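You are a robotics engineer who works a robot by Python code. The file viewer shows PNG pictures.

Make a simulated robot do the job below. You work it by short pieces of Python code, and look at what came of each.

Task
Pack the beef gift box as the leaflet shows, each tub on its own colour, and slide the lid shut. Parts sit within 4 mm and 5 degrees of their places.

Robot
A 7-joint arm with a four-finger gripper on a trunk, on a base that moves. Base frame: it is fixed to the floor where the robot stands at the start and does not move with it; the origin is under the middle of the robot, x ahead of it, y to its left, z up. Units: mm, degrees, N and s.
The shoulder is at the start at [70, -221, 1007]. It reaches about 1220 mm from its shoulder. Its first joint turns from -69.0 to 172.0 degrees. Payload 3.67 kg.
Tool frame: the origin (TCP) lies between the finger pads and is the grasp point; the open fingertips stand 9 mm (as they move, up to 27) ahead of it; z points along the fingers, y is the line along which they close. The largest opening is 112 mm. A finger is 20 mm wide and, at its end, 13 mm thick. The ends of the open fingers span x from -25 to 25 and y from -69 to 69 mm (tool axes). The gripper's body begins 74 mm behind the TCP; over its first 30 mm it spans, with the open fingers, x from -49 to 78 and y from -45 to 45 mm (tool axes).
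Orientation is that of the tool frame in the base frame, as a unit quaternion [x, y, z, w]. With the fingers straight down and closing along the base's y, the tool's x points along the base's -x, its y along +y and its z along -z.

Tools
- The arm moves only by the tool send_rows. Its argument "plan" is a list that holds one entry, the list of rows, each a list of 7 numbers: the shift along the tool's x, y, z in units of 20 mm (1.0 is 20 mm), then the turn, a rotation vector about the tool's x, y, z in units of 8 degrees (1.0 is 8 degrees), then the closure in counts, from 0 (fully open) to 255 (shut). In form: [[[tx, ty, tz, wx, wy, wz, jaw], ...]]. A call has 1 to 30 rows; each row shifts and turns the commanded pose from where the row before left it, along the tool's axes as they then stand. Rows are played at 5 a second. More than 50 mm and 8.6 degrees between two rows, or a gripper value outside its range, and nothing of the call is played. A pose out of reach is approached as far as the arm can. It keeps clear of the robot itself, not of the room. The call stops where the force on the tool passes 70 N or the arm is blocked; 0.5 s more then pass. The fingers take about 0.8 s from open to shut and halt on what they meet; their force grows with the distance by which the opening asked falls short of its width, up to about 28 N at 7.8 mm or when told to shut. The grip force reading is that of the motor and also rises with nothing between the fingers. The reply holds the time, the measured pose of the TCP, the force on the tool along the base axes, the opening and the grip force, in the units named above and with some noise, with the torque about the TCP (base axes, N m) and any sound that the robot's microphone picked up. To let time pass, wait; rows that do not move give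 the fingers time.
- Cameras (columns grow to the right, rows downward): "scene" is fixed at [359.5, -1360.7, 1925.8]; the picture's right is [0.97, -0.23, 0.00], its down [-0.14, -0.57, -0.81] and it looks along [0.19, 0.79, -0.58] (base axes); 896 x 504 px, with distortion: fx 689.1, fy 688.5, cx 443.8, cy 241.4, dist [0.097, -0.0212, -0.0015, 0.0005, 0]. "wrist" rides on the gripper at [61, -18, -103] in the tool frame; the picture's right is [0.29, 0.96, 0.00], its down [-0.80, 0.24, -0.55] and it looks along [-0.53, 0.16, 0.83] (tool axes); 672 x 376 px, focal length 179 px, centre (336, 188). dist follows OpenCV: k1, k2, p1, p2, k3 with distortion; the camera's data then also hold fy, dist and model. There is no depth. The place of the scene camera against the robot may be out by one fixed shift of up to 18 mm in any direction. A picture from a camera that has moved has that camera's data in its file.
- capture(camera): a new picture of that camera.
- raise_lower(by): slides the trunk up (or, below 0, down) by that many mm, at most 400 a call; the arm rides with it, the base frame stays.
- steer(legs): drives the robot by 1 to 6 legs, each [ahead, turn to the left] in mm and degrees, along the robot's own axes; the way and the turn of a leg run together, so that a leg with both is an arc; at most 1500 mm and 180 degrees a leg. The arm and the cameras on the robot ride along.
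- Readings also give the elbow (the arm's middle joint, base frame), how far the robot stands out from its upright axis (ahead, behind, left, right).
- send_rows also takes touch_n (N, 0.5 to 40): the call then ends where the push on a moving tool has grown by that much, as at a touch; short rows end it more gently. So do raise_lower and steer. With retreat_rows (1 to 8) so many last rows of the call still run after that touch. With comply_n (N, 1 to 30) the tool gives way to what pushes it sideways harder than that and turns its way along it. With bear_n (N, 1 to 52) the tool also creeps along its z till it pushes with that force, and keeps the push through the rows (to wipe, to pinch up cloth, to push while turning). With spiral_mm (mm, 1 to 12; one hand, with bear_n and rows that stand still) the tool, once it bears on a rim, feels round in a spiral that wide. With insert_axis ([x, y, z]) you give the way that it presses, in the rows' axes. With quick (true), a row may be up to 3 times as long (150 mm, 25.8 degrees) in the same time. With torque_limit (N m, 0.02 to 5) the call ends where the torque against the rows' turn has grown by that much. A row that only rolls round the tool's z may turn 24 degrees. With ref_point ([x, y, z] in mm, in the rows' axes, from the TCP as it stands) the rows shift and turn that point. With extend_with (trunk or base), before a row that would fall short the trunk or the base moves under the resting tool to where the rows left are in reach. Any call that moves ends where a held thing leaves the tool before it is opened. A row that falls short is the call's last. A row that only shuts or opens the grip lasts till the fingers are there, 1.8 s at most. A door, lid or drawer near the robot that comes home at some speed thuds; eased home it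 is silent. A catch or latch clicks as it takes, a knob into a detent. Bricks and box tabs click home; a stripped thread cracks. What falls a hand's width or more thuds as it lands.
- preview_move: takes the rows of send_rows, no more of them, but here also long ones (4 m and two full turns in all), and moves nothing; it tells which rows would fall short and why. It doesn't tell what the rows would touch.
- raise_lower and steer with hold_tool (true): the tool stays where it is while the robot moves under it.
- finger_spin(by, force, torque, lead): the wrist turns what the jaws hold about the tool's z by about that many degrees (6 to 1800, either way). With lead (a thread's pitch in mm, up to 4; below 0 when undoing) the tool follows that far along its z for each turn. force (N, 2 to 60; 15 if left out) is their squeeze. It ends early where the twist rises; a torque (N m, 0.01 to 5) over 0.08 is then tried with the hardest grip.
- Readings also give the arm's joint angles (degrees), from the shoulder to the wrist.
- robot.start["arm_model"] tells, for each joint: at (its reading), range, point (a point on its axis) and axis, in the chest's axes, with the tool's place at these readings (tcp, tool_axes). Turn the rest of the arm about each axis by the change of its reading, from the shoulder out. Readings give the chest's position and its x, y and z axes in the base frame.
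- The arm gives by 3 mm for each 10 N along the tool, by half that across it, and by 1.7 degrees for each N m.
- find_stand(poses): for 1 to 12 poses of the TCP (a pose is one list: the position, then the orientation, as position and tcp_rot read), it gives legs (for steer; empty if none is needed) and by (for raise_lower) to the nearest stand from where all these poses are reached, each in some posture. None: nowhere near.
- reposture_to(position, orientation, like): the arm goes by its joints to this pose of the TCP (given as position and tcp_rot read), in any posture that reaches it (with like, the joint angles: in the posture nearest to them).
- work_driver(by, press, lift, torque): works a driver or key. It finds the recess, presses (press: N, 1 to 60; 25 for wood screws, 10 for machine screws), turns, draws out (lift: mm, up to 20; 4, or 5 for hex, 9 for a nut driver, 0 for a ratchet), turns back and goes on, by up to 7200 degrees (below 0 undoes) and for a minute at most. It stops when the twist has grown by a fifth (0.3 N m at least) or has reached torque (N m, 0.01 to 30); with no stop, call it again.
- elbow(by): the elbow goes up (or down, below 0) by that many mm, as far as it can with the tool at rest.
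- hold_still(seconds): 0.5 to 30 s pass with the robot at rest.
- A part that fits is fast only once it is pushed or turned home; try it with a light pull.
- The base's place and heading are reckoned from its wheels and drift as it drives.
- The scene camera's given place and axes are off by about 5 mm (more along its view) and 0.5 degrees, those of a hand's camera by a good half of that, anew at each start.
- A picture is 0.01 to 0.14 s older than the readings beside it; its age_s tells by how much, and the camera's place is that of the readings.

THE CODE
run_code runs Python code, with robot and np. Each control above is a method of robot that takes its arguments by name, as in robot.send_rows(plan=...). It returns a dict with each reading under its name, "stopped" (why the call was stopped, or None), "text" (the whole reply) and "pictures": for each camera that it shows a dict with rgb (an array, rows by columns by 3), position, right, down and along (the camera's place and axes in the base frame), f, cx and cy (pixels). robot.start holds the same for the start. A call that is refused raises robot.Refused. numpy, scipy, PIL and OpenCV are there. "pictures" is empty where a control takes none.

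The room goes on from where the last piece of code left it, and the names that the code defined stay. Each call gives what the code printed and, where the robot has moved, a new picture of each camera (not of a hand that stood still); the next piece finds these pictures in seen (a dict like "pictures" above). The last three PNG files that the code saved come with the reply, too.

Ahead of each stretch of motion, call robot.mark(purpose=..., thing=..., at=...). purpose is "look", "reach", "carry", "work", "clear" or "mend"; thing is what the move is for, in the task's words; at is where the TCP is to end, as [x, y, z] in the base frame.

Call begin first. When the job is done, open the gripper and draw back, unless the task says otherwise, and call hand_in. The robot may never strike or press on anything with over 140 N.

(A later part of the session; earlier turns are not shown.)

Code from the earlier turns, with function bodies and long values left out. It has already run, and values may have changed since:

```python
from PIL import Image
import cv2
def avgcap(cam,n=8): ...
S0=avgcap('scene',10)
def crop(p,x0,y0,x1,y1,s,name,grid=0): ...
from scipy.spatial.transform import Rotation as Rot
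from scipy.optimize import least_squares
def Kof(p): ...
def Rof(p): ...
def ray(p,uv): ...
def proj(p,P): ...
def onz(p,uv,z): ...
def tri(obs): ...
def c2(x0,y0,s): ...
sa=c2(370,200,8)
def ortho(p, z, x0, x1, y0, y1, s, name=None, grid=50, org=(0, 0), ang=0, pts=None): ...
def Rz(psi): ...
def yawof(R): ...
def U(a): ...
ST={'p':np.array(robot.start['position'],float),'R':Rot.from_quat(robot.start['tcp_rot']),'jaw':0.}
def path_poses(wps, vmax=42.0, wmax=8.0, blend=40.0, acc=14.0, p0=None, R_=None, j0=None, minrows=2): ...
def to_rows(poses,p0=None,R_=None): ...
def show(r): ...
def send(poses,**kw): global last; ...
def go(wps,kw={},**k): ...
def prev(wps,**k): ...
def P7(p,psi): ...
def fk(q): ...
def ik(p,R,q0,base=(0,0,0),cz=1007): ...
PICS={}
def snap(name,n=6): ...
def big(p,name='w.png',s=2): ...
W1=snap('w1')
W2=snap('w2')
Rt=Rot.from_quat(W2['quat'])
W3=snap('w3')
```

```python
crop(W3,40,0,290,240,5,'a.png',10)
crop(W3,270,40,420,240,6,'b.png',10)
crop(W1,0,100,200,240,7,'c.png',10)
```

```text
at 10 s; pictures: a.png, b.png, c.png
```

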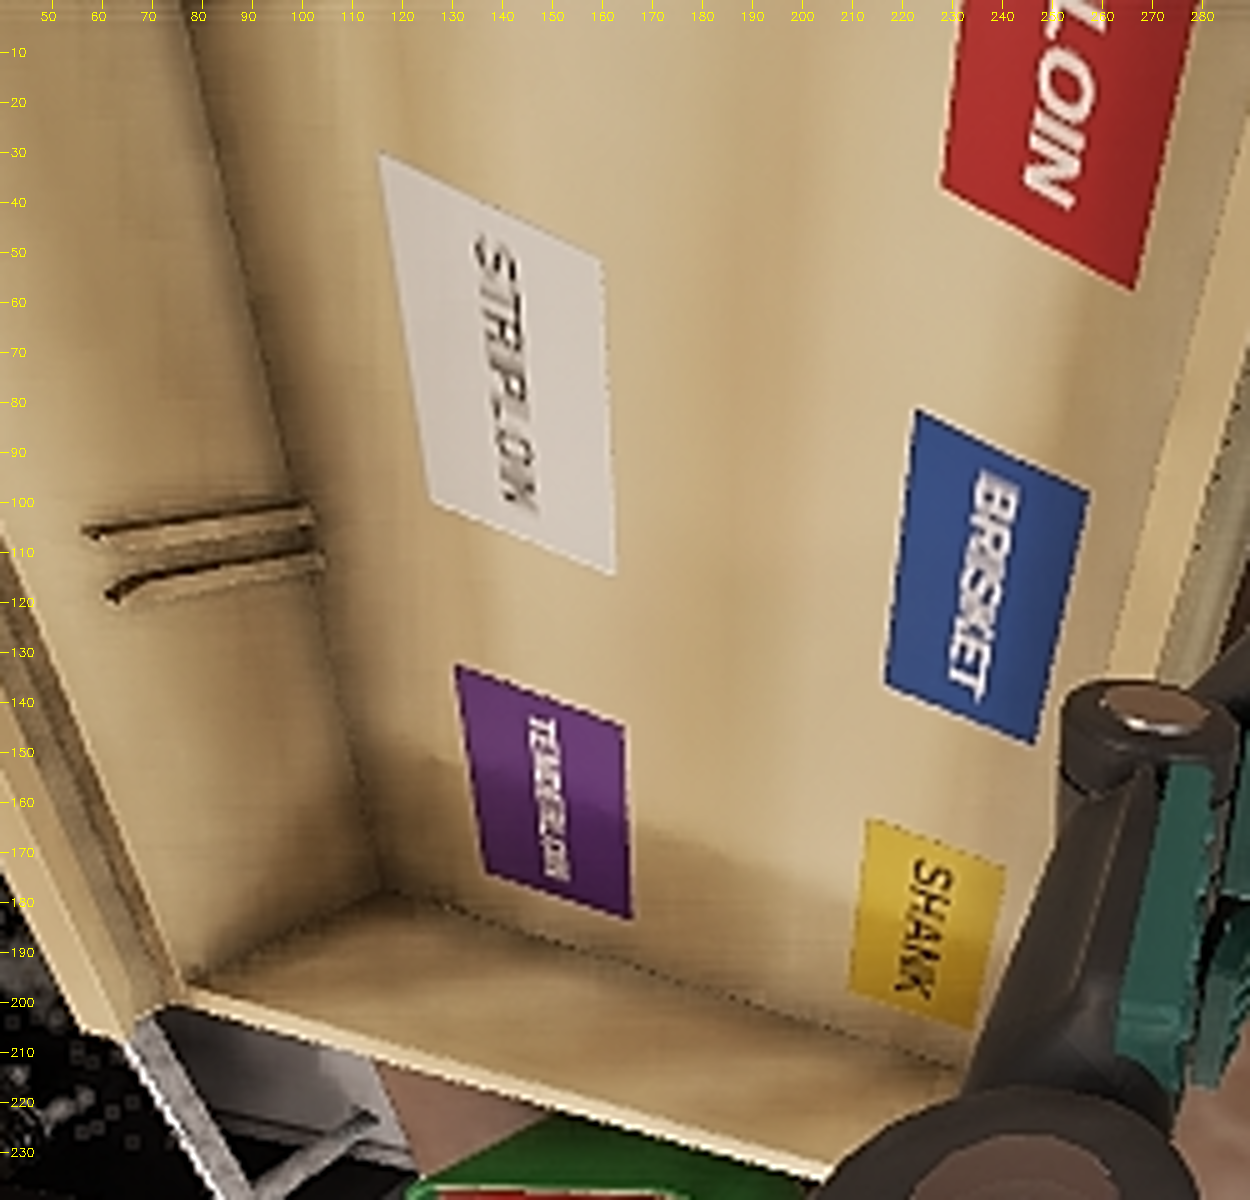

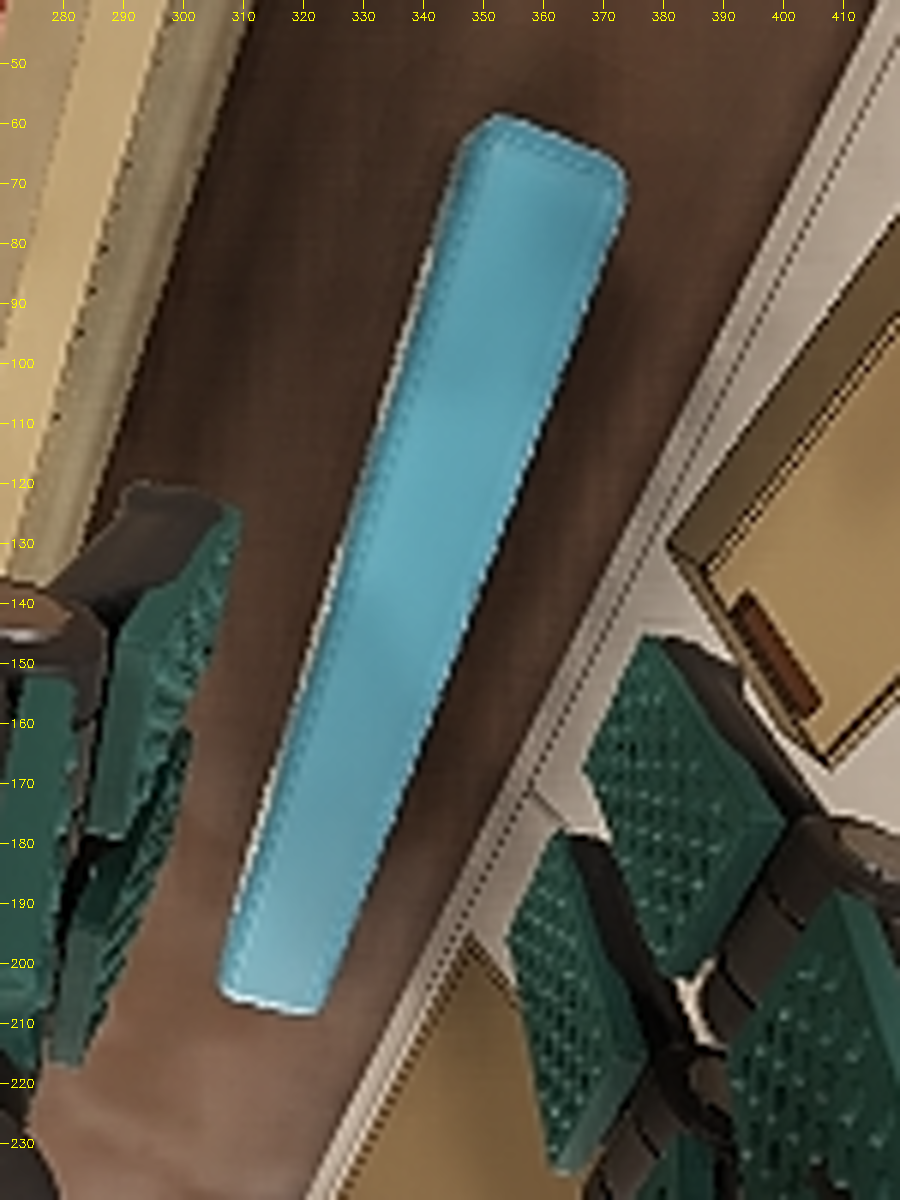

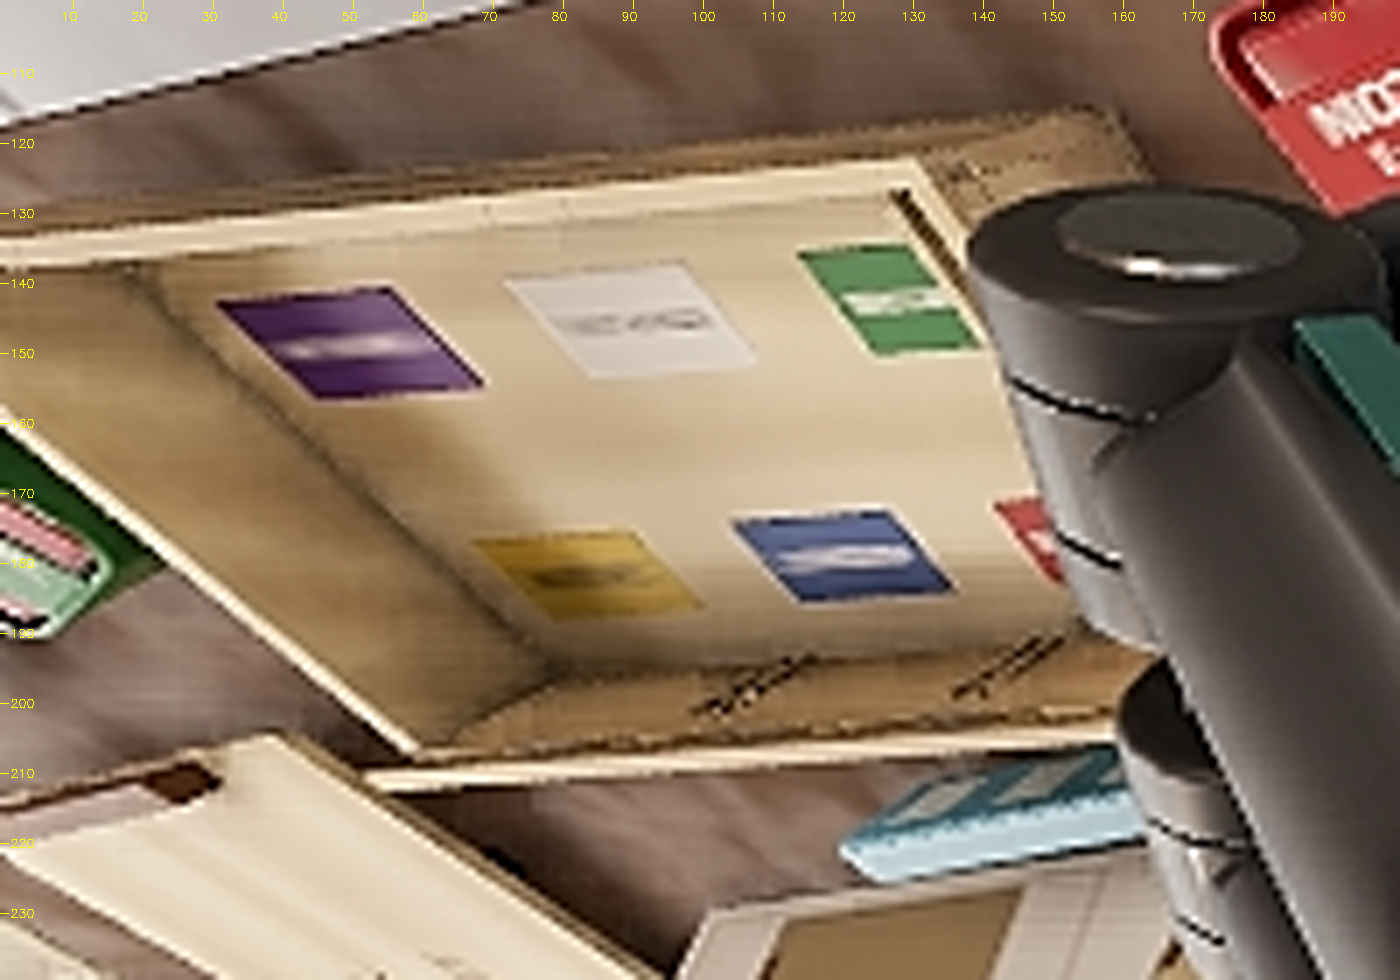

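```python
OBS=[] # (picname, key, uv)
PICS['s0']=S0
LAB={'green':(-1,1),'white':(-1,0),'purple':(-1,-1),'red':(1,1),'blue':(1,0),'yellow':(1,-1)}
CS={'NW':(-1,1),'NE':(1,1),'SE':(1,-1),'SW':(-1,-1)}
def addlab(pn,cf,d):
    for k,cs in d.items():
        for c,xy in cs.items(): OBS.append((pn,(k,c),np.array(cf(*xy))))
addlab('w3',c2(40,0,5),{'white':dict(NW=(378,152),NE=(602,260),SE=(616,577),SW=(430,499)),'purple':dict(NW=(455,663),NE=(624,726),SE=(633,921),SW=(485,872)),'blue':dict(NW=(916,407),NE=(1092,492),SE=(1035,746),SW=(883,685)),'yellow':dict(NW=(868,818),NE=(1006,868),SE=(975,1032),SW=(848,990)),'red':dict(SW=(940,185),SE=(1136,292)),'top':dict(SW=(80,1030)),'floor':dict(SW=(386,888)),'send':dict(SW=(186,985))})
addlab('w2',c2(170,0,7),{'green':dict(NW=(474,646),NE=(653,772),SE=(530,1022),SW=(362,920)),'red':dict(NE=(1044,1045)),'top':dict(NW=(151,28),NE=(1392,1013)),'bot':dict(NW=(420,150),NE=(1345,905)),'intop':dict(NW=(207,160),NE=(1322,1020)),'pwtop':dict(NW=(245,425),NE=(1200,1100)),'pwbot':dict(NW=(372,428),NE=(1196,1045))})
addlab('w2',c2(130,110,6),{'white':dict(NW=(507,252),NE=(638,325),SE=(559,482),SW=(437,420)),'purple':dict(NW=(399,507),NE=(519,563),SE=(461,681),SW=(351,630)),'top':dict(SW=(60,768)),'floor':dict(SW=(254,633)),'send':dict(SW=(135,733))})
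addlab('w1',c2(0,100,7),{'purple':dict(SW=(215,300),NW=(390,285),NE=(486,385),SE=(315,401)),'white':dict(SW=(503,278),NW=(682,260),NE=(757,363),SE=(590,380)),'green':dict(SW=(797,253),SE=(876,357)),'yellow':dict(SW=(470,540),NW=(635,529),NE=(705,608),SE=(545,620)),'blue':dict(SW=(732,521),NW=(892,509),NE=(958,592),SE=(802,603)),'red':dict(SW=(993,502)),'top':dict(NW=(915,157)),'bot':dict(NW=(1108,105))})
addlab('s0',sa,{'blue':dict(NW=(684,549),NE=(766,510),SE=(881,605),SW=(800,645)),'red':dict(NW=(505,397),NE=(585,360),SE=(692,451),SW=(611,488)),'green':dict(NE=(357,454),SE=(463,548)),'purple':dict(NE=(722,780)),'top':dict(NW=(78,293),NE=(565,104),SE=(1241,630),SW=(716,882)),'bot':dict(SW=(718,1040),SE=(1224,793),NW=(85,455))})
B=dict(x=708.,y=-17.,ang=21.7,zf=815.,pa=88.,pb=100.,la=17.,lb=31.,A=99.,N=198.,S=-160.,zt=873.,z0=810.,At=90.,Nt=190.,Ai=92.,Si=-152.,zs=863.,pw=155.,zp=850.)
def boxpt(key,B):
    k,c=key; s,t=CS[c]
    if k in LAB: i,j=LAB[k]; q=(i*B['pa']/2+s*B['la'],j*B['pb']+t*B['lb'],B['zf'])
    elif k=='top': q=(s*B['A'],B['N'] if t>0 else B['S'],B['zt'])
    elif k=='bot': q=(s*B['A'],B['N'] if t>0 else B['S'],B['z0'])
    elif k=='intop': q=(s*B['At'],B['Nt'],B['zt'])
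    elif k=='floor': q=(s*B['Ai'],B['Si'],B['zf'])
    elif k=='send': q=(s*B['Ai'],B['Si'],B['zs'])
    elif k=='pwtop': q=(s*B['Ai'],B['pw'],B['zp'])
    elif k=='pwbot': q=(s*B['Ai'],B['pw'],B['zf'])
    return bw(q,B)
def bw(q,B_=None):
    b=B if B_ is None else B_; q=np.array(q,float)
    return np.array([b['x'],b['y'],0])+q[...,0:1]*U(b['ang'])+q[...,1:2]*U(b['ang']+90)+q[...,2:3]*np.array([0,0,1.])
def wb_(P):
    d=np.array(P,float)-[B['x'],B['y'],0]; return np.stack([d@U(B['ang']),d@U(B['ang']+90),d[...,2]],-1)
CW=np.zeros(6); CSn=np.zeros(6)
def cor(p,c=None):
    if c is None: c=CSn if 'dist' in p else CW
    q=dict(p); M=Rof(p); u,_,vt=np.linalg.svd(M); M=u@vt
    q['position']=np.array(p['position'])+c[:3]@M
    M=Rot.from_rotvec(np.radians(c[3:6])).as_matrix()@M
    q['right'],q['down'],q['along']=M; return q
def fitall(free=None):
    global B,CW,CSn
    ks=list(B) if free is None else free
    def un(x):
        b=dict(B); b.update(zip(ks,x[:len(ks)])); return b,x[-12:-6],x[-6:]
    def f(x):
        b,cw,cs=un(x); C={n:cor(PICS[n],cs if 'dist' in PICS[n] else cw) for n in set(o[0] for o in OBS)}
        e=[(proj(C[n],boxpt(k,b))-uv)/0.35 for n,k,uv in OBS]
        return np.r_[np.ravel(e),cw[:3]/2,cw[3:]/.3,cs[:3]/12,cs[3:]/.5]
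    s=least_squares(f,np.r_[[B[k] for k in ks],CW,CSn],loss='soft_l1')
    B,CW,CSn=un(s.x); sd=np.sqrt(np.diag(np.linalg.inv(s.jac.T@s.jac)))
    print({k:'%.1f±%.1f'%(B[k],e) for k,e in zip(ks,sd)}); print('CW',np.round(CW,2).tolist(),np.round(sd[-12:-6],2).tolist(),'CS',np.round(CSn,2).tolist())
    e=s.fun[:2*len(OBS)].reshape(-1,2)*.35
    for n in sorted(set(o[0] for o in OBS)):
        m=[i for i,o in enumerate(OBS) if o[0]==n]; print(n,'rms %.2f'%np.sqrt((e[m]**2).mean()),[(OBS[i][1],np.round(e[i],1).tolist()) for i in m if np.abs(e[i]).max()>1])
fitall()
```

```text
{'x': '708.0±0.9', 'y': '-28.2±1.0', 'ang': '21.5±0.1', 'zf': '807.6±2.0', 'pa': '92.4±0.2', 'pb': '102.4±0.2', 'la': '17.7±0.1', 'lb': '31.6±0.1', 'A': '97.8±0.3', 'N': '195.3±0.4', 'S': '-158.6±0.6', 'zt': '865.4±2.1', 'z0': '801.8±2.1', 'At': '89.5±0.3', 'Nt': '187.3±0.4', 'Ai': '89.4±0.3', 'Si': '-151.2±0.6', 'zs': '852.8±2.1', 'pw': '155.4±0.4', 'zp': '843.0±2.2'}
CW [-1.81, 0.22, -0.22, 0.1, -0.13, 0.11] [1.14, 1.59, 1.82, 0.09, 0.09, 0.1] CS [-4.79, 9.12, 11.31, 0.17, -0.28, -0.16]
s0 rms 0.32 []
w1 rms 0.41 [(('white', 'NE'), [1.5, 0.1]), (('yellow', 'NW'), [-1.0, 0.0]), (('yellow', 'SE'), [1.1, 0.0])]
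w2 rms 0.31 []
w3 rms 0.25 []
at 10 s; pictures: none, as the robot has not moved
```

```python
def toolcam(p,c=None):
    q=cor(p,c); Rt=Rot.from_quat(p['quat']).inv(); o=dict(q)
    o['position']=Rt.apply(q['position']-p['tcp'])
    for k in('right','down','along'): o[k]=Rt.apply(q[k])
    return o
def onpl(p,uv,ax,val):
    d=ray(p,uv); o=p['position']; return o+d*(val-o[ax])/d[ax]
for n in('w1','w2','w3'):
    T=toolcam(PICS[n]); print(n,T['position'],np.round(T['along'],4).tolist(),np.round(T['right'],4).tolist())
cb=c2(270,40,6); T=toolcam(W3)
for xy in[(645,634),(581,770),(560,831),(505,940)]: print('R tip',onpl(T,cb(*xy),1,25.25))
for xy in[(238,507),(190,730)]: print('L tip',onpl(T,cb(*xy),1,-25.25))
T=toolcam(W1); 
crop(W1,370,150,500,280,8,'a.png',10); crop(W1,190,100,280,215,8,'b.png',10)
C3=cor(W3);C2=cor(W2);CS0=cor(S0)
b2=c2(130,110,6)
for z in (842,845,848):
  print(z)
  for xy in[(458,150),(627,205),(322,1010),(220,985),(550,128),(270,1010)]: print('  ',onz(C3,cb(*xy),z))
print(tri([(CS0,sa(850,228)),(C2,b2(1352,540)),(C3,cb(632,168))]))
print(tri([(CS0,sa(1208,435)),(C3,cb(320,1018)),(cor(W1),c2(0,100,7)(868,884))]))
```

```text
w1 [  60.9  -21.1 -104.6] [-0.532, 0.1615, 0.8312] [0.291, 0.9567, 0.0004]
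w2 [  59.2  -20.9 -104.7] [-0.5321, 0.1634, 0.8308] [0.2902, 0.9569, -0.0023]
w3 [  59.5  -21.6 -105.7] [-0.532, 0.162, 0.8311] [0.289, 0.9573, -0.0017]
R tip [19.9 25.2 33.3]
R tip [-2.3 25.2 34.7]
R tip [-11.5  25.2  32.1]
R tip [-34.8  25.2  35. ]
L tip [ 43.8 -25.2 -49.8]
L tip [ 31.2 -25.2 -50.4]
842
   [797.4 112.5 842. ]
   [818.4 125.8 842. ]
   [893.5 -10.  842. ]
   [873.8 -21.1 842. ]
   [804.  123.4 842. ]
   [885.8 -18.3 842. ]
845
   [797.3 112.3 845. ]
   [818.  125.5 845. ]
   [891.8  -8.1 845. ]
   [872.5 -19.  845. ]
   [803.9 123.  845. ]
   [884.3 -16.2 845. ]
848
   [797.2 112.2 848. ]
   [817.6 125.1 848. ]
   [890.2  -6.2 848. ]
   [871.1 -16.9 848. ]
   [803.7 122.7 848. ]
   [882.7 -14.2 848. ]
(array([814.1, 129.9, 838.2]), [array([0.1, 0.4]), array([0.6, 0.9]), array([-0.7, -2.2])])
(array([893.7, -13.5, 842.5]), [array([ 0.3, -0.5]), array([-1.5,  0.4]), array([ 1. , -0.2])])
at 10 s; pictures: a.png, b.png
```

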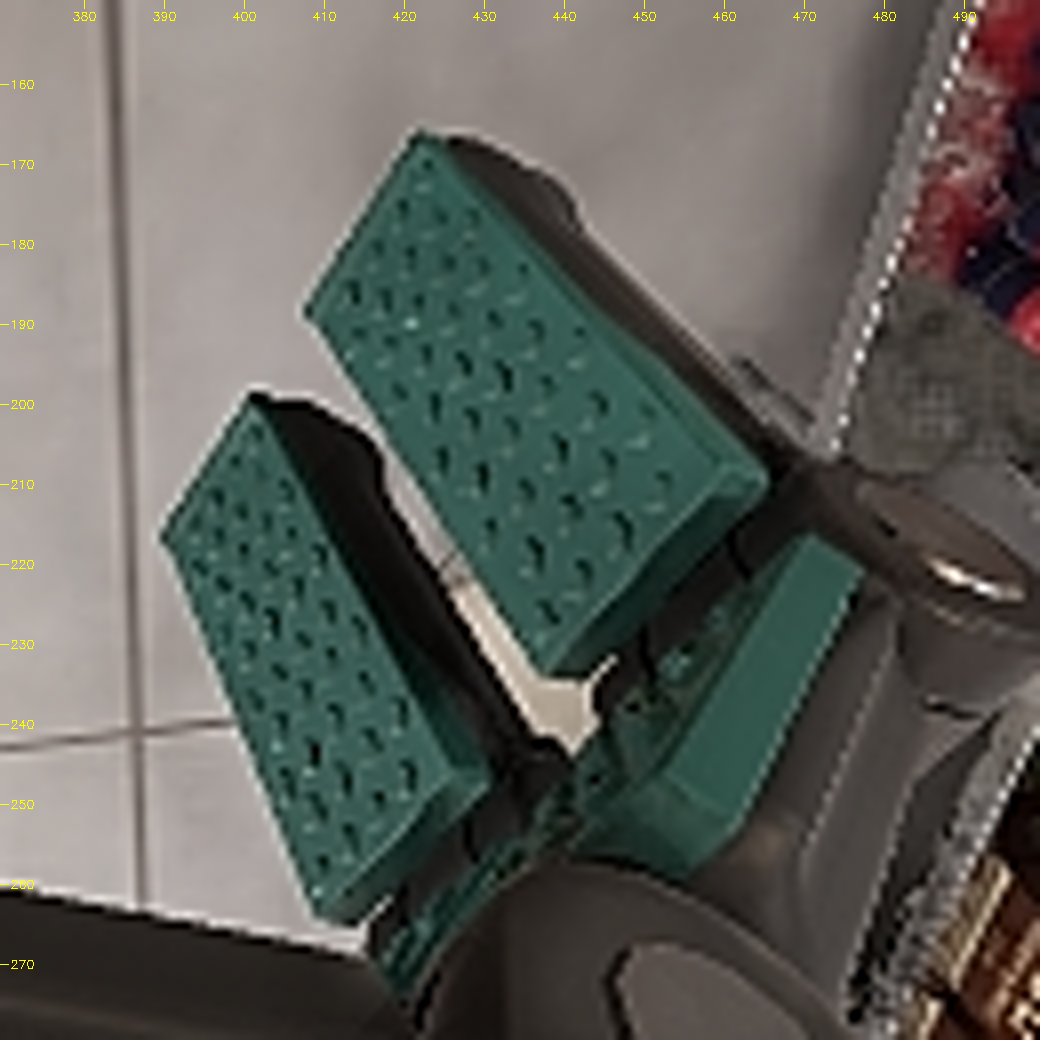

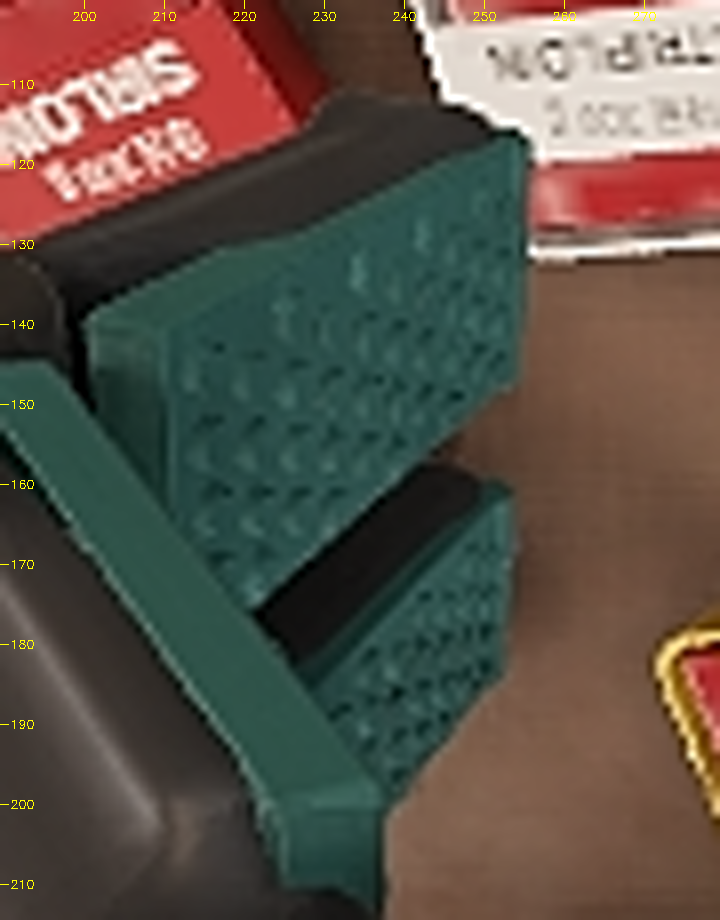

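```python
ca=c2(370,150,8); cl=c2(190,100,8)
FO=[((25,1,112),ca(419,130)),((5,1,112),ca(303,313)),((-5,1,112),ca(251,398)),((-25,1,112),ca(160,540)),
((25,-1,112),cl(530,137)),((5,-1,112),cl(517,385)),((-5,-1,112),cl(514,487)),((-25,-1,112),cl(504,672)),
((25,1,50.5),cb(645,634)),((5,1,50.5),cb(581,770)),((-5,1,50.5),cb(560,831)),((-25,1,50.5),cb(505,940)),((25,-1,50.5),cb(240,507)),((-5,-1,50.5),cb(190,730))]
Tn=[toolcam(PICS[n],np.zeros(6)) for n in('w1','w2','w3')]
TC0=dict(Tn[0]); 
for k in('position','right','down','along'): TC0[k]=np.mean([t[k] for t in Tn],0)
print(TC0['position'])
def ftip(x,fixrot):
    c=np.r_[x[:3],CW[3:] if fixrot else x[3:6]]; T=cor(TC0,c)
    e=[proj(T,(q[0]+np.sign(q[0])*(x[8] if abs(q[0])>10 else -x[8]),q[1]*(min(q[2],111.8)/2+x[9]),x[6] if q[2]>100 else x[7]))-uv for q,uv in FO]
    return np.r_[np.ravel(e)/.3,x[3:6]/.3,(x[6]-9)/.4,x[8]/1,x[9]/1]
for fr in(True,False):
    s=least_squares(ftip,np.r_[np.zeros(6),9,25,0,0],args=(fr,)); print(np.round(s.x,2).tolist(),np.round(s.fun[:28]*.3,1)); print(cor(TC0,np.r_[s.x[:6]])['position'])
```

```text
[  60.5  -19.5 -104.7]
[2.15, -1.31, 0.14, 0.0, -0.0, -0.0, 9.0, 26.22, 0.11, 0.75] [-0.1  0.1 -0.1  0.1  0.2 -0.8  0.1 -0.4 -0.   0.   0.  -0.1 -0.2  0.1 -0.2  0.7 -0.1 -0.3  0.4 -0.  -0.5 -0.3  0.4  0.  -0.1  0.4  0.3  0.3]
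[  62.   -17.7 -103.9]
[2.95, -1.15, 0.13, 0.03, 0.15, 0.31, 9.0, 26.29, 0.11, 0.74] [-0.1  0.3 -0.1  0.3  0.2 -0.5  0.  -0.2  0.  -0.1  0.1 -0.3 -0.2 -0.1 -0.1  0.4 -0.1 -0.2  0.4  0.  -0.6 -0.2  0.4  0.1 -0.1  0.3  0.3  0.2]
[  62.1  -16.9 -104. ]
at 10 s; pictures: none, as the robot has not moved
```

```python
DP={}
def cam(n):
    p=PICS[n]; q=cor(p)
    return cor(q,DP[n]) if n in DP else q
def fitall(free=None,sp=.4,sr=.06):
    global B,CW,CSn
    ks=list(B) if free is None else free
    ns=sorted(set(o[0] for o in OBS)); nw=[n for n in ns if 'dist' not in PICS[n]]
    grp={n:[o for o in OBS if o[0]==n] for n in ns}
    def un(x):
        b=dict(B); b.update(zip(ks,x[:len(ks)])); y=x[len(ks):]; return b,y[:6],y[6:12],y[12:16],y[16:].reshape(-1,6)
    def f(x):
        b,cw,cs,ft,dp=un(x); e=[]
        for n in ns:
            C=cor(PICS[n],cs) if 'dist' in PICS[n] else cor(cor(PICS[n],cw),dp[nw.index(n)])
            e.append(np.ravel(proj(C,[boxpt(k,b) for _,k,uv in grp[n]])-np.array([uv for _,k,uv in grp[n]]))/.35)
        return np.r_[np.concatenate(e),ftip(np.r_[cw,ft],False),cw[:3]/3,cs[:3]/12,cs[3:]/.5,np.ravel(dp[:,:3])/sp,np.ravel(dp[:,3:])/sr]
    s=least_squares(f,np.r_[[B[k] for k in ks],CW,CSn,9,26,0,0,np.zeros(6*len(nw))],loss='soft_l1')
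    B,CW,CSn,ft,dp=un(s.x); sd=np.sqrt(np.diag(np.linalg.inv(s.jac.T@s.jac)))
    for n,d in zip(nw,dp): DP[n]=d
    print({k:'%.1f±%.1f'%(B[k],e) for k,e in zip(ks,sd)}); print('CW',np.round(CW,2).tolist(),np.round(sd[len(ks):len(ks)+6],2).tolist(),'CS',np.round(CSn,2).tolist(),'ft',ft)
    for n in ns:
        C=cam(n); e=np.array([proj(C,boxpt(k,B))-uv for _,k,uv in grp[n]])
        print(n,'rms %.2f'%np.sqrt((e**2).mean()),np.round(DP.get(n,0),2).tolist(),[(o[1],np.round(x,1).tolist()) for o,x in zip(grp[n],e) if np.abs(x).max()>1])
fitall()
C3=cam('w3');C2=cam('w2');CS0=cam('s0')
for z in (842,845):
  print(z)
  for xy in[(458,150),(627,205),(322,1010),(220,985),(550,128),(270,1010)]: print('  ',onz(C3,cb(*xy),z))
def overlay(C,segs,box,s,name):
    im=crop(C,*box,s,name,10)
    for a,b in segs:
        uv=proj(C,np.linspace(a,b,6)); uv=(uv-[box[0],box[1]]+.5)*s-.5
        cv2.polylines(im,[np.round(uv*16).astype(np.int32)],False,(255,0,255),1,cv2.LINE_AA,4)
    Image.fromarray(im).save(name); return im
def cuboid(c,ang,L,Wd,z0,z1):
    P=[np.array([c[0],c[1],0])+i*L/2*U(ang)+j*Wd/2*U(ang+90) for i,j in((1,1),(1,-1),(-1,-1),(-1,1))]
    Z=lambda z:np.array([0,0,z]); s=[]
    for i in range(4): s+=[(P[i]+Z(z0),P[i-1]+Z(z0)),(P[i]+Z(z1),P[i-1]+Z(z1)),(P[i]+Z(z0),P[i]+Z(z1))]
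    return s
```

```text
{'x': '709.7±0.5', 'y': '-25.8±0.6', 'ang': '21.7±0.1', 'zf': '805.0±0.9', 'pa': '93.0±0.3', 'pb': '103.0±0.3', 'la': '17.9±0.1', 'lb': '31.8±0.1', 'A': '98.4±0.3', 'N': '196.5±0.5', 'S': '-159.7±0.7', 'zt': '863.2±0.9', 'z0': '799.2±1.1', 'At': '90.0±0.4', 'Nt': '188.5±0.6', 'Ai': '90.0±0.3', 'Si': '-152.3±0.7', 'zs': '850.5±1.0', 'pw': '156.4±0.5', 'zp': '840.5±1.2'}
CW [2.03, -1.32, 0.16, 0.09, -0.2, 0.28] [0.22, 0.35, 0.59, 0.1, 0.08, 0.08] CS [-0.48, 9.59, 4.12, 0.16, -0.17, -0.05] ft [ 9.  26.3  0.1  0.7]
s0 rms 0.32 0 []
w1 rms 0.41 [0.05, 0.1, 0.08, 0.03, -0.02, 0.03] [(('white', 'NE'), [1.6, 0.1]), (('yellow', 'NW'), [-1.0, 0.1]), (('yellow', 'SE'), [1.1, 0.0])]
w2 rms 0.30 [-0.13, -0.02, -0.17, -0.01, 0.04, -0.02] []
w3 rms 0.24 [0.02, -0.01, 0.12, -0.02, -0.03, 0.02] []
842
   [799.1 116.  842. ]
   [819.9 129.3 842. ]
   [895.   -5.3 842. ]
   [875.4 -16.4 842. ]
   [805.7 126.8 842. ]
   [887.4 -13.5 842. ]
845
   [799.  115.8 845. ]
   [819.5 128.9 845. ]
   [893.3  -3.4 845. ]
   [874.1 -14.3 845. ]
   [805.5 126.4 845. ]
   [885.8 -11.5 845. ]
at 10 s; pictures: none, as the robot has not moved
```

```python
ic=np.array([846.6,56.6]); iang=120.3
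sg=cuboid(ic,iang,162,24,799.5,842)
a=overlay(C3,sg,(290,45,390,220),5,'a.png'); b=overlay(C2,sg,(295,175,375,260),8,'b.png'); c=overlay(CS0,sg,(462,220,532,280),10,'c.png')
```

```text
at 10 s; pictures: a.png, b.png, c.png
```

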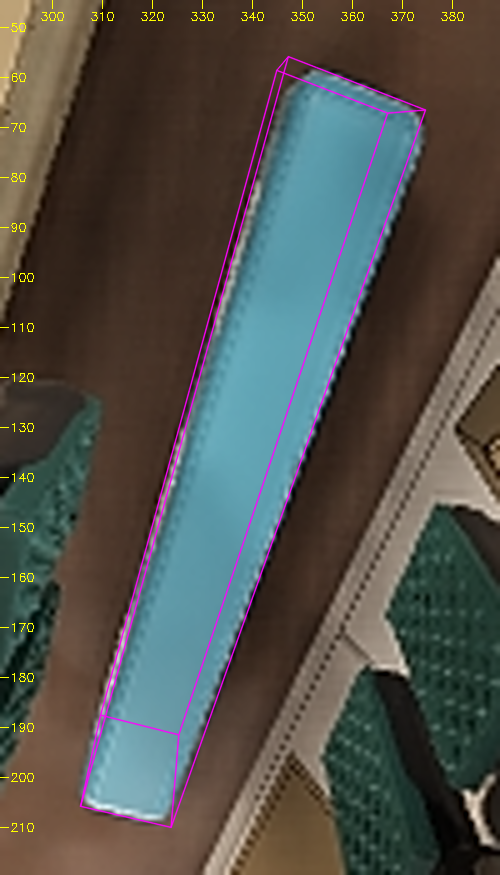

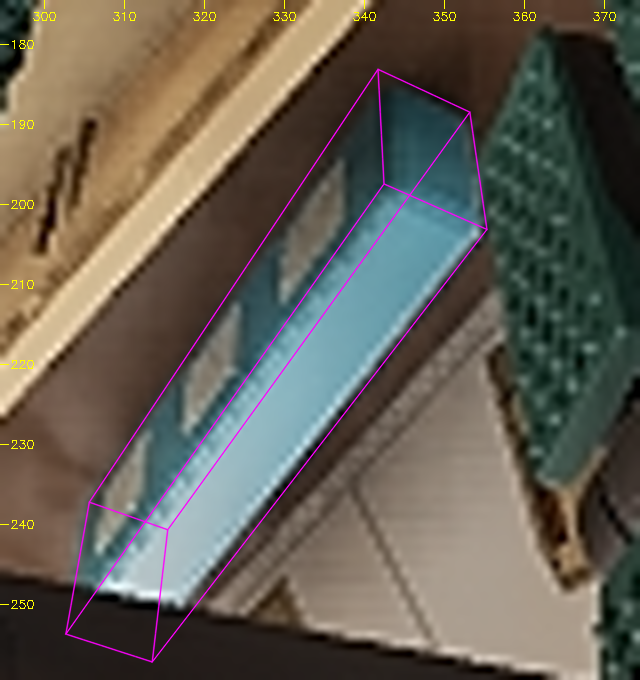

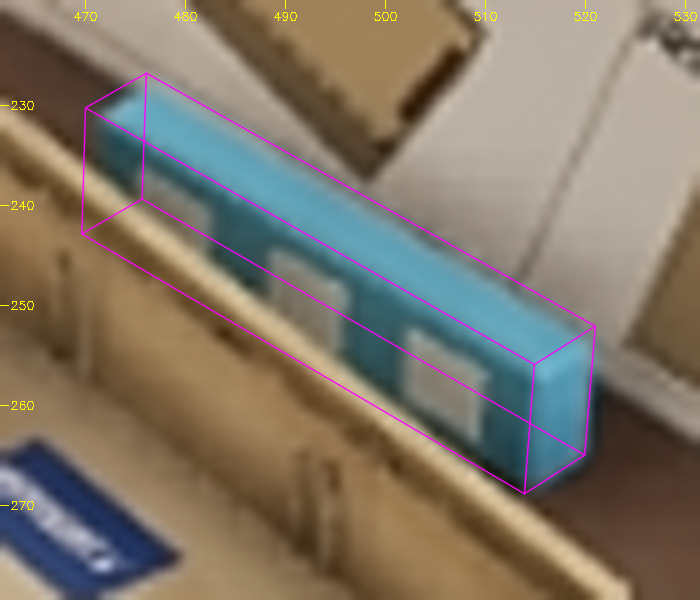

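```python
def jw(w): return float(np.clip(255*(1-w/111.9),0,255))
def grip(w,n=1,**kw): return send([(ST['p'],ST['R'],jw(w))]*n,**kw)
robot.mark(purpose='reach',thing='ice pack',at=[846.8,56.3,858])
P=path_poses([((846.8,56.3,885),-59.7,jw(44)),((846.8,56.3,858),-59.7,jw(40))],blend=15,vmax=20,acc=8)
P+=[(P[-1][0],P[-1][1],jw(14))]
r=send(P)
W4=snap('w4'); big(W4)
```

```text
t 12.0 pos [845.9, 56.9, 859.7] yaw -59.5 z-axis [0.3 0.1] F [-0.5, -0.3, 1.5] T [0.01, -0.04, 0.02] w 23.9 ff 26.8 stop None 
  J [101.4, 47.2, 82.1, 93.3, 97.5, 89.8, -53.2] elbow [624.9, -371.1, 1077.2] cmd-meas [ 0.9 -0.6 -1.7]
   joints allow a turn about the tool's z of: [220.0, -120.0]
at 12 s; pictures: scene, wrist, w.png
```

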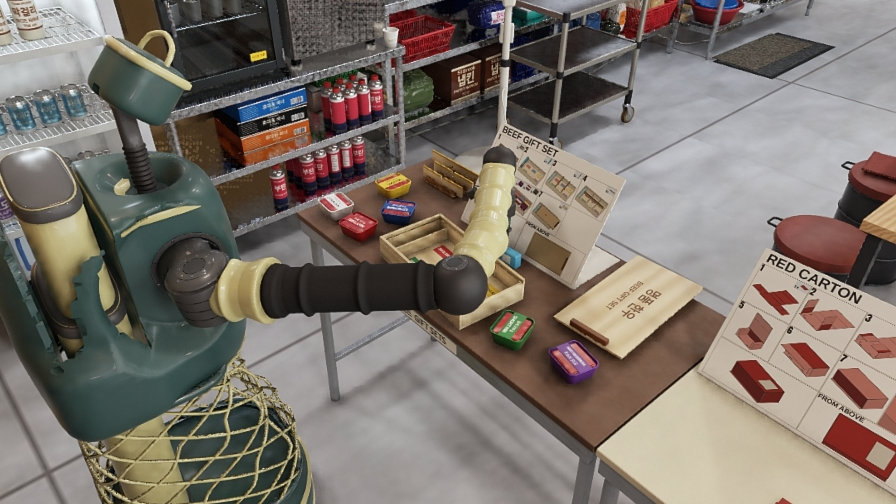

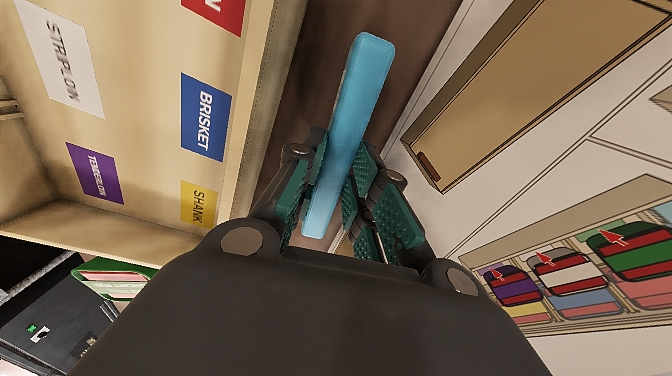

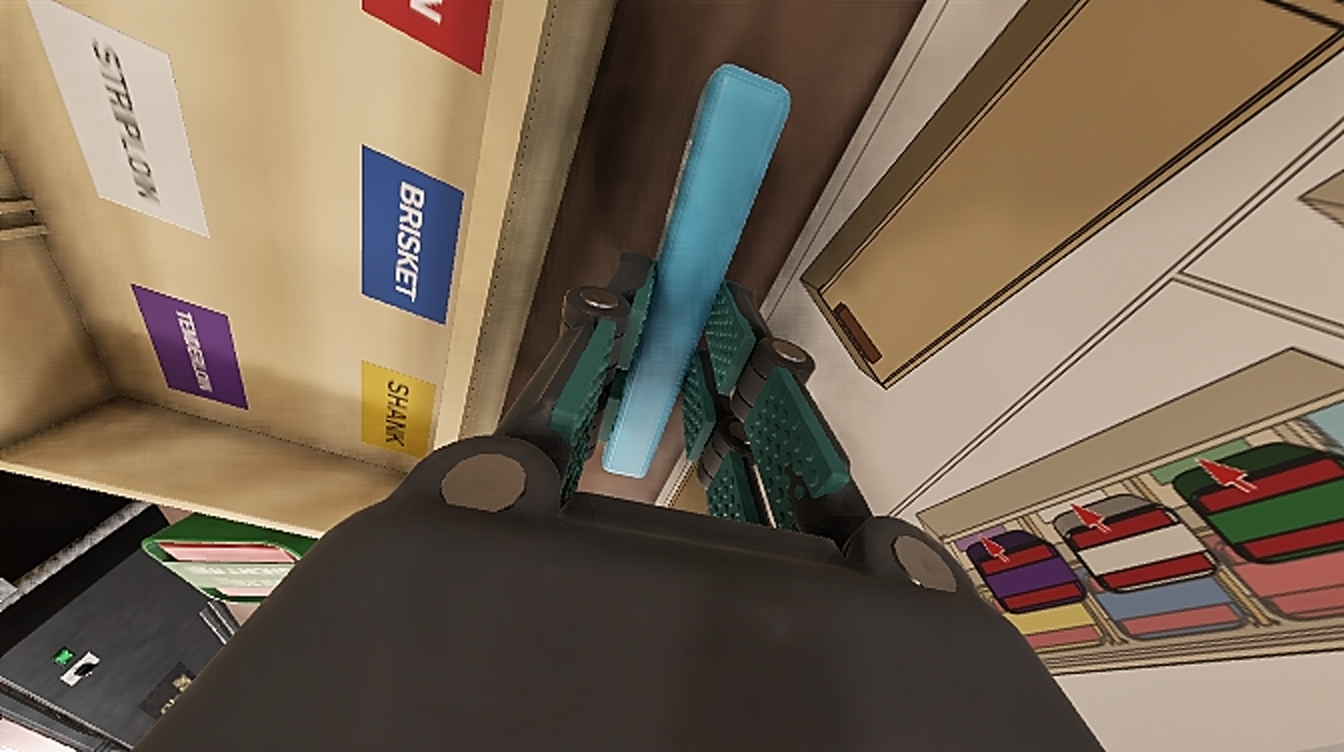

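```python
pk=bw([0,172.4,891.5]); print(pk)
robot.mark(purpose='carry',thing='ice pack',at=pk.tolist())
r=go([((846.8,56.3,950),-59.7),((800,75,962),-45),((pk[0]+5,pk[1],960),20),((pk[0],pk[1],932),21.7)],blend=[30,40,20])
W5=snap('w5'); big(W5)
```

```text
[646.  134.3 891.5]
t 15.7 pos [648.1, 134.8, 932.0] yaw 21.7 z-axis [-0.2 -0.2] F [0.9, 0.2, -3.0] T [-0.04, 0.0, 0.0] w 23.9 ff 25.5 stop None 
  J [103.7, 43.4, 90.6, 113.6, 103.2, 95.2, -109.1] elbow [632.3, -341.8, 1103.3] cmd-meas [-2.1 -0.5  0. ]
   joints allow a turn about the tool's z of: [320.0, -60.0]
at 16 s; pictures: scene, wrist, w.png
```

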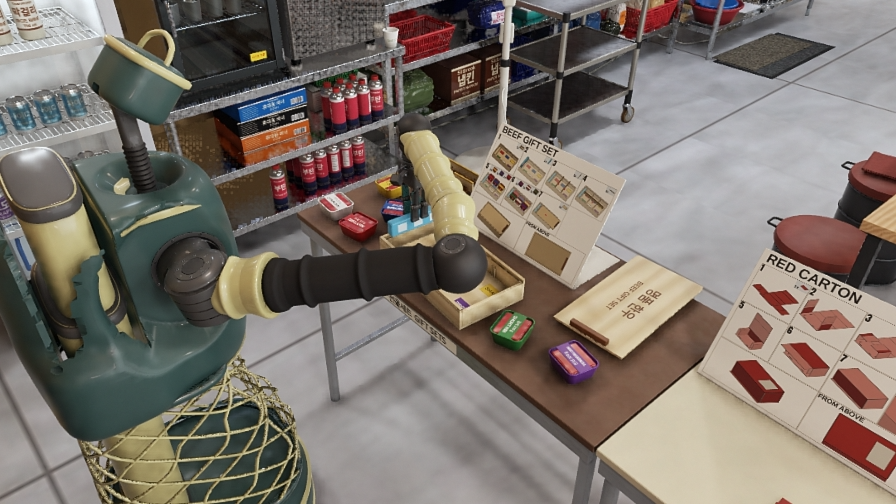

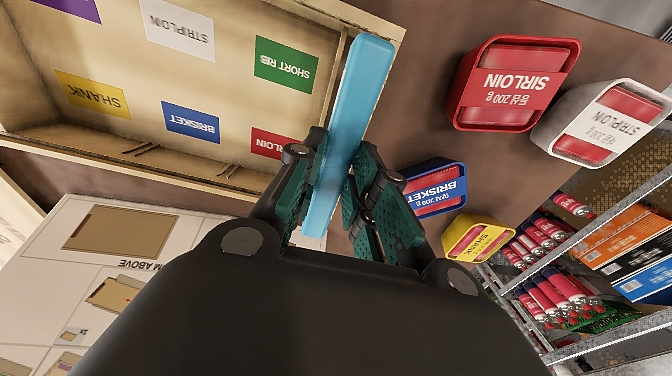

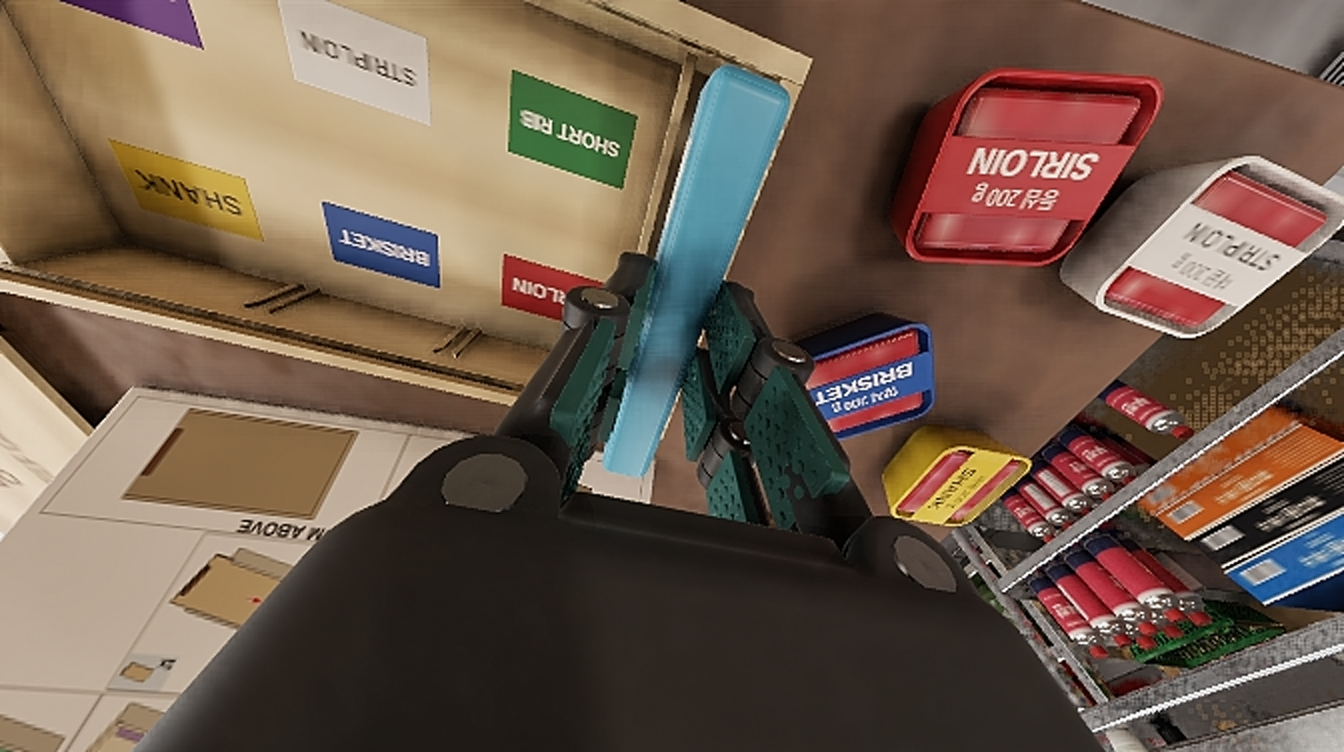

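```python
from scipy.ndimage import map_coordinates
def samp(img,uv): 
    return np.stack([map_coordinates(img[...,c].astype(float),[uv[...,1],uv[...,0]],order=1,mode='nearest') for c in range(3)],-1)
def autolab(n,labs,rng=3.5,verbose=True):
    global OBS
    C=cam(n); img=C['rgb']; H,Wd=img.shape[:2]; added=[]
    OBS=[o for o in OBS if not(o[0]==n and o[1][0] in labs)]
    order=['NW','NE','SE','SW']
    for k in labs:
        cs=np.array([proj(C,boxpt((k,c),B)) for c in order]); ctr=cs.mean(0); lines=[]
        for i in range(4):
            a,b=cs[i],cs[(i+1)%4]; L=np.linalg.norm(b-a); t=(b-a)/L; nn=np.array([-t[1],t[0]]); nn*=np.sign(nn@(a-ctr))
            ts=np.linspace(.12,.88,max(6,int(L*.76))); pts=[]
            ds=np.arange(-rng-1.5,rng+1.51,.25)
            for s in ts:
                p0=a+(b-a)*s; uv=p0+ds[:,None]*nn
                if uv.min()<0 or uv[:,0].max()>Wd-1 or uv[:,1].max()>H-1: continue
                v=samp(img,uv); o=v[-1]; 
                if not(o[0]>110 and o[0]>o[1]>o[2] and o[0]-o[2]>25): continue
                f=v[:,2]-v[:,0] if k in('white','blue','purple') else (v[:,2] if k=='yellow' else v[:,0]-v[:,1]) 
                if k in('blue','purple','green'): f=v[:,0]+v[:,1]*(k!='green')
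                if k=='red': f=v[:,1]
                f0,f1=f[:4].mean(),f[-4:].mean()
                if abs(f1-f0)<15: continue
                g=(f-f0)/(f1-f0); j=np.argmax(g[4:]-g[:-4])+2
                lo_,hi_=max(j-7,0),min(j+7,len(g)-1); gg=(f[lo_:hi_+1]-f[lo_])/(f[hi_]-f[lo_]+1e-9)
                jj=np.where((gg[:-1]<.5)&(gg[1:]>=.5))[0]
                if len(jj)!=1: continue
                jj=jj[0]; pts.append(p0+nn*(ds[lo_+jj]+.25*(.5-gg[jj])/(gg[jj+1]-gg[jj])))
            if len(pts)<max(5,.45*len(ts)): lines.append(None); continue
            pts=np.array(pts); x=(pts-a)@t; y=(pts-a)@nn
            s=least_squares(lambda c:(c[0]+c[1]*x-y),[np.median(y),0],loss='cauchy',f_scale=.25)
            lines.append((a+nn*s.x[0],t+nn*s.x[1],x.min()/L,x.max()/L) if np.median(np.abs(s.fun))<.35 else None)
        for i in range(4):
            l1,l2=lines[i-1],lines[i]
            if l1 is None or l2 is None or l1[3]<.7 or l2[2]>.3: continue
            s=np.linalg.solve(np.c_[l1[1],-l2[1]],l2[0]-l1[0]); uv=l1[0]+s[0]*l1[1]
            OBS.append((n,(k,order[i]),uv)); added.append((k,order[i],np.round(uv-cs[i],1).tolist()))
    if verbose: print(n,added)
autolab('w4',['white','purple','blue','yellow','red']); autolab('w5',list(LAB))
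autolab('w3',['white','purple','blue']); autolab('w2',['green','white','purple'])
OBS.append(('w5',('top','NW'),np.array([405.6,28.6])))
fitall()
T5=cor(TC0); T5['rgb']=W5['rgb']
sg=cuboid((0,0),0,162,24.5,19.5,60); overlay(T5,sg,(280,10,420,250),5,'a.png')
crop(W5,290,0,420,100,9,'b.png',10);crop(W5,0,110,280,220,5,'c.png',10);
```

```text
w4 [('white', 'NE', [2.6, 1.5]), ('white', 'SE', [2.2, 1.3]), ('white', 'SW', [2.1, 1.2]), ('purple', 'NW', [1.4, -0.0]), ('purple', 'NE', [1.5, 0.2]), ('purple', 'SE', [1.2, 0.1]), ('purple', 'SW', [1.3, 0.0]), ('blue', 'NW', [1.3, 0.9]), ('blue', 'NE', [1.3, 0.7]), ('blue', 'SE', [0.9, 0.6]), ('blue', 'SW', [1.0, 0.5]), ('yellow', 'NW', [0.7, -0.3]), ('yellow', 'NE', [0.8, -0.1]), ('yellow', 'SE', [1.1, -0.1]), ('yellow', 'SW', [0.6, -0.3])]
w5 [('green', 'NW', [-0.7, -1.6]), ('green', 'NE', [-1.1, -1.5]), ('green', 'SE', [-1.3, -1.5]), ('green', 'SW', [-1.5, -2.2]), ('white', 'NW', [-1.2, -2.0]), ('white', 'NE', [-1.2, -1.5]), ('white', 'SE', [-1.9, -1.8]), ('purple', 'NE', [-1.3, -1.9]), ('red', 'SE', [-1.1, -1.3]), ('red', 'SW', [-1.5, -1.5]), ('blue', 'NW', [-1.3, -1.5]), ('blue', 'NE', [-1.0, -1.2]), ('blue', 'SE', [-1.3, -1.5]), ('blue', 'SW', [-1.5, -1.8]), ('yellow', 'NW', [-1.0, -2.0])]
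w3 [('white', 'NW', [-0.5, -0.5]), ('white', 'NE', [0.0, -0.1]), ('white', 'SE', [0.2, 0.5]), ('white', 'SW', [-0.4, 0.2]), ('purple', 'NW', [-0.4, -0.4]), ('purple', 'NE', [-0.2, -0.2]), ('purple', 'SE', [-0.2, -0.2]), ('purple', 'SW', [-0.3, -0.3]), ('blue', 'NW', [-0.3, -0.1]), ('blue', 'NE', [0.0, -0.1]), ('blue', 'SE', [-0.1, 0.0]), ('blue', 'SW', [-0.3, 0.0])]
w2 [('green', 'NW', [-0.1, -0.0]), ('green', 'NE', [-0.1, -0.0]), ('green', 'SW', [-0.3, -0.1]), ('white', 'NW', [-0.1, -0.2]), ('white', 'NE', [-0.0, -0.1]), ('white', 'SE', [-0.3, 0.3]), ('white', 'SW', [-0.2, 0.1]), ('purple', 'NW', [-0.2, -0.2]), ('purple', 'NE', [-0.1, -0.2]), ('purple', 'SE', [-0.2, -0.3]), ('purple', 'SW', [-0.2, -0.2])]
{'x': '710.1±0.4', 'y': '-26.8±0.5', 'ang': '21.7±0.1', 'zf': '803.7±0.8', 'pa': '93.2±0.2', 'pb': '103.1±0.2', 'la': '18.0±0.1', 'lb': '32.0±0.1', 'A': '98.7±0.3', 'N': '197.0±0.4', 'S': '-160.2±0.6', 'zt': '862.0±0.8', 'z0': '797.8±1.1', 'At': '90.3±0.3', 'Nt': '189.1±0.5', 'Ai': '90.2±0.3', 'Si': '-152.8±0.6', 'zs': '849.3±0.9', 'pw': '156.9±0.5', 'zp': '839.5±1.2'}
CW [1.97, -1.44, 0.55, 0.15, -0.22, 0.27] [0.18, 0.3, 0.58, 0.07, 0.06, 0.07] CS [-0.11, 11.03, -0.22, 0.15, -0.17, -0.08] ft [ 9.  26.1  0.1  0.6]
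s0 rms 0.33 0 []
w1 rms 0.43 [0.05, -0.07, -0.0, -0.0, -0.0, -0.0] [(('white', 'NE'), [1.7, 0.1]), (('yellow', 'SE'), [1.1, 0.1])]
w2 rms 0.28 [-0.22, -0.02, -0.07, -0.0, 0.03, -0.03] [(('pwbot', 'NE'), [0.0, -1.1])]
w3 rms 0.21 [-0.03, 0.15, 0.8, 0.01, -0.03, 0.02] []
w4 rms 0.15 [-0.21, 0.07, -0.23, -0.01, 0.01, 0.01] []
w5 rms 0.14 [0.3, 0.69, 0.27, 0.03, -0.02, 0.01] []
at 16 s; pictures: a.png, b.png, c.png
```

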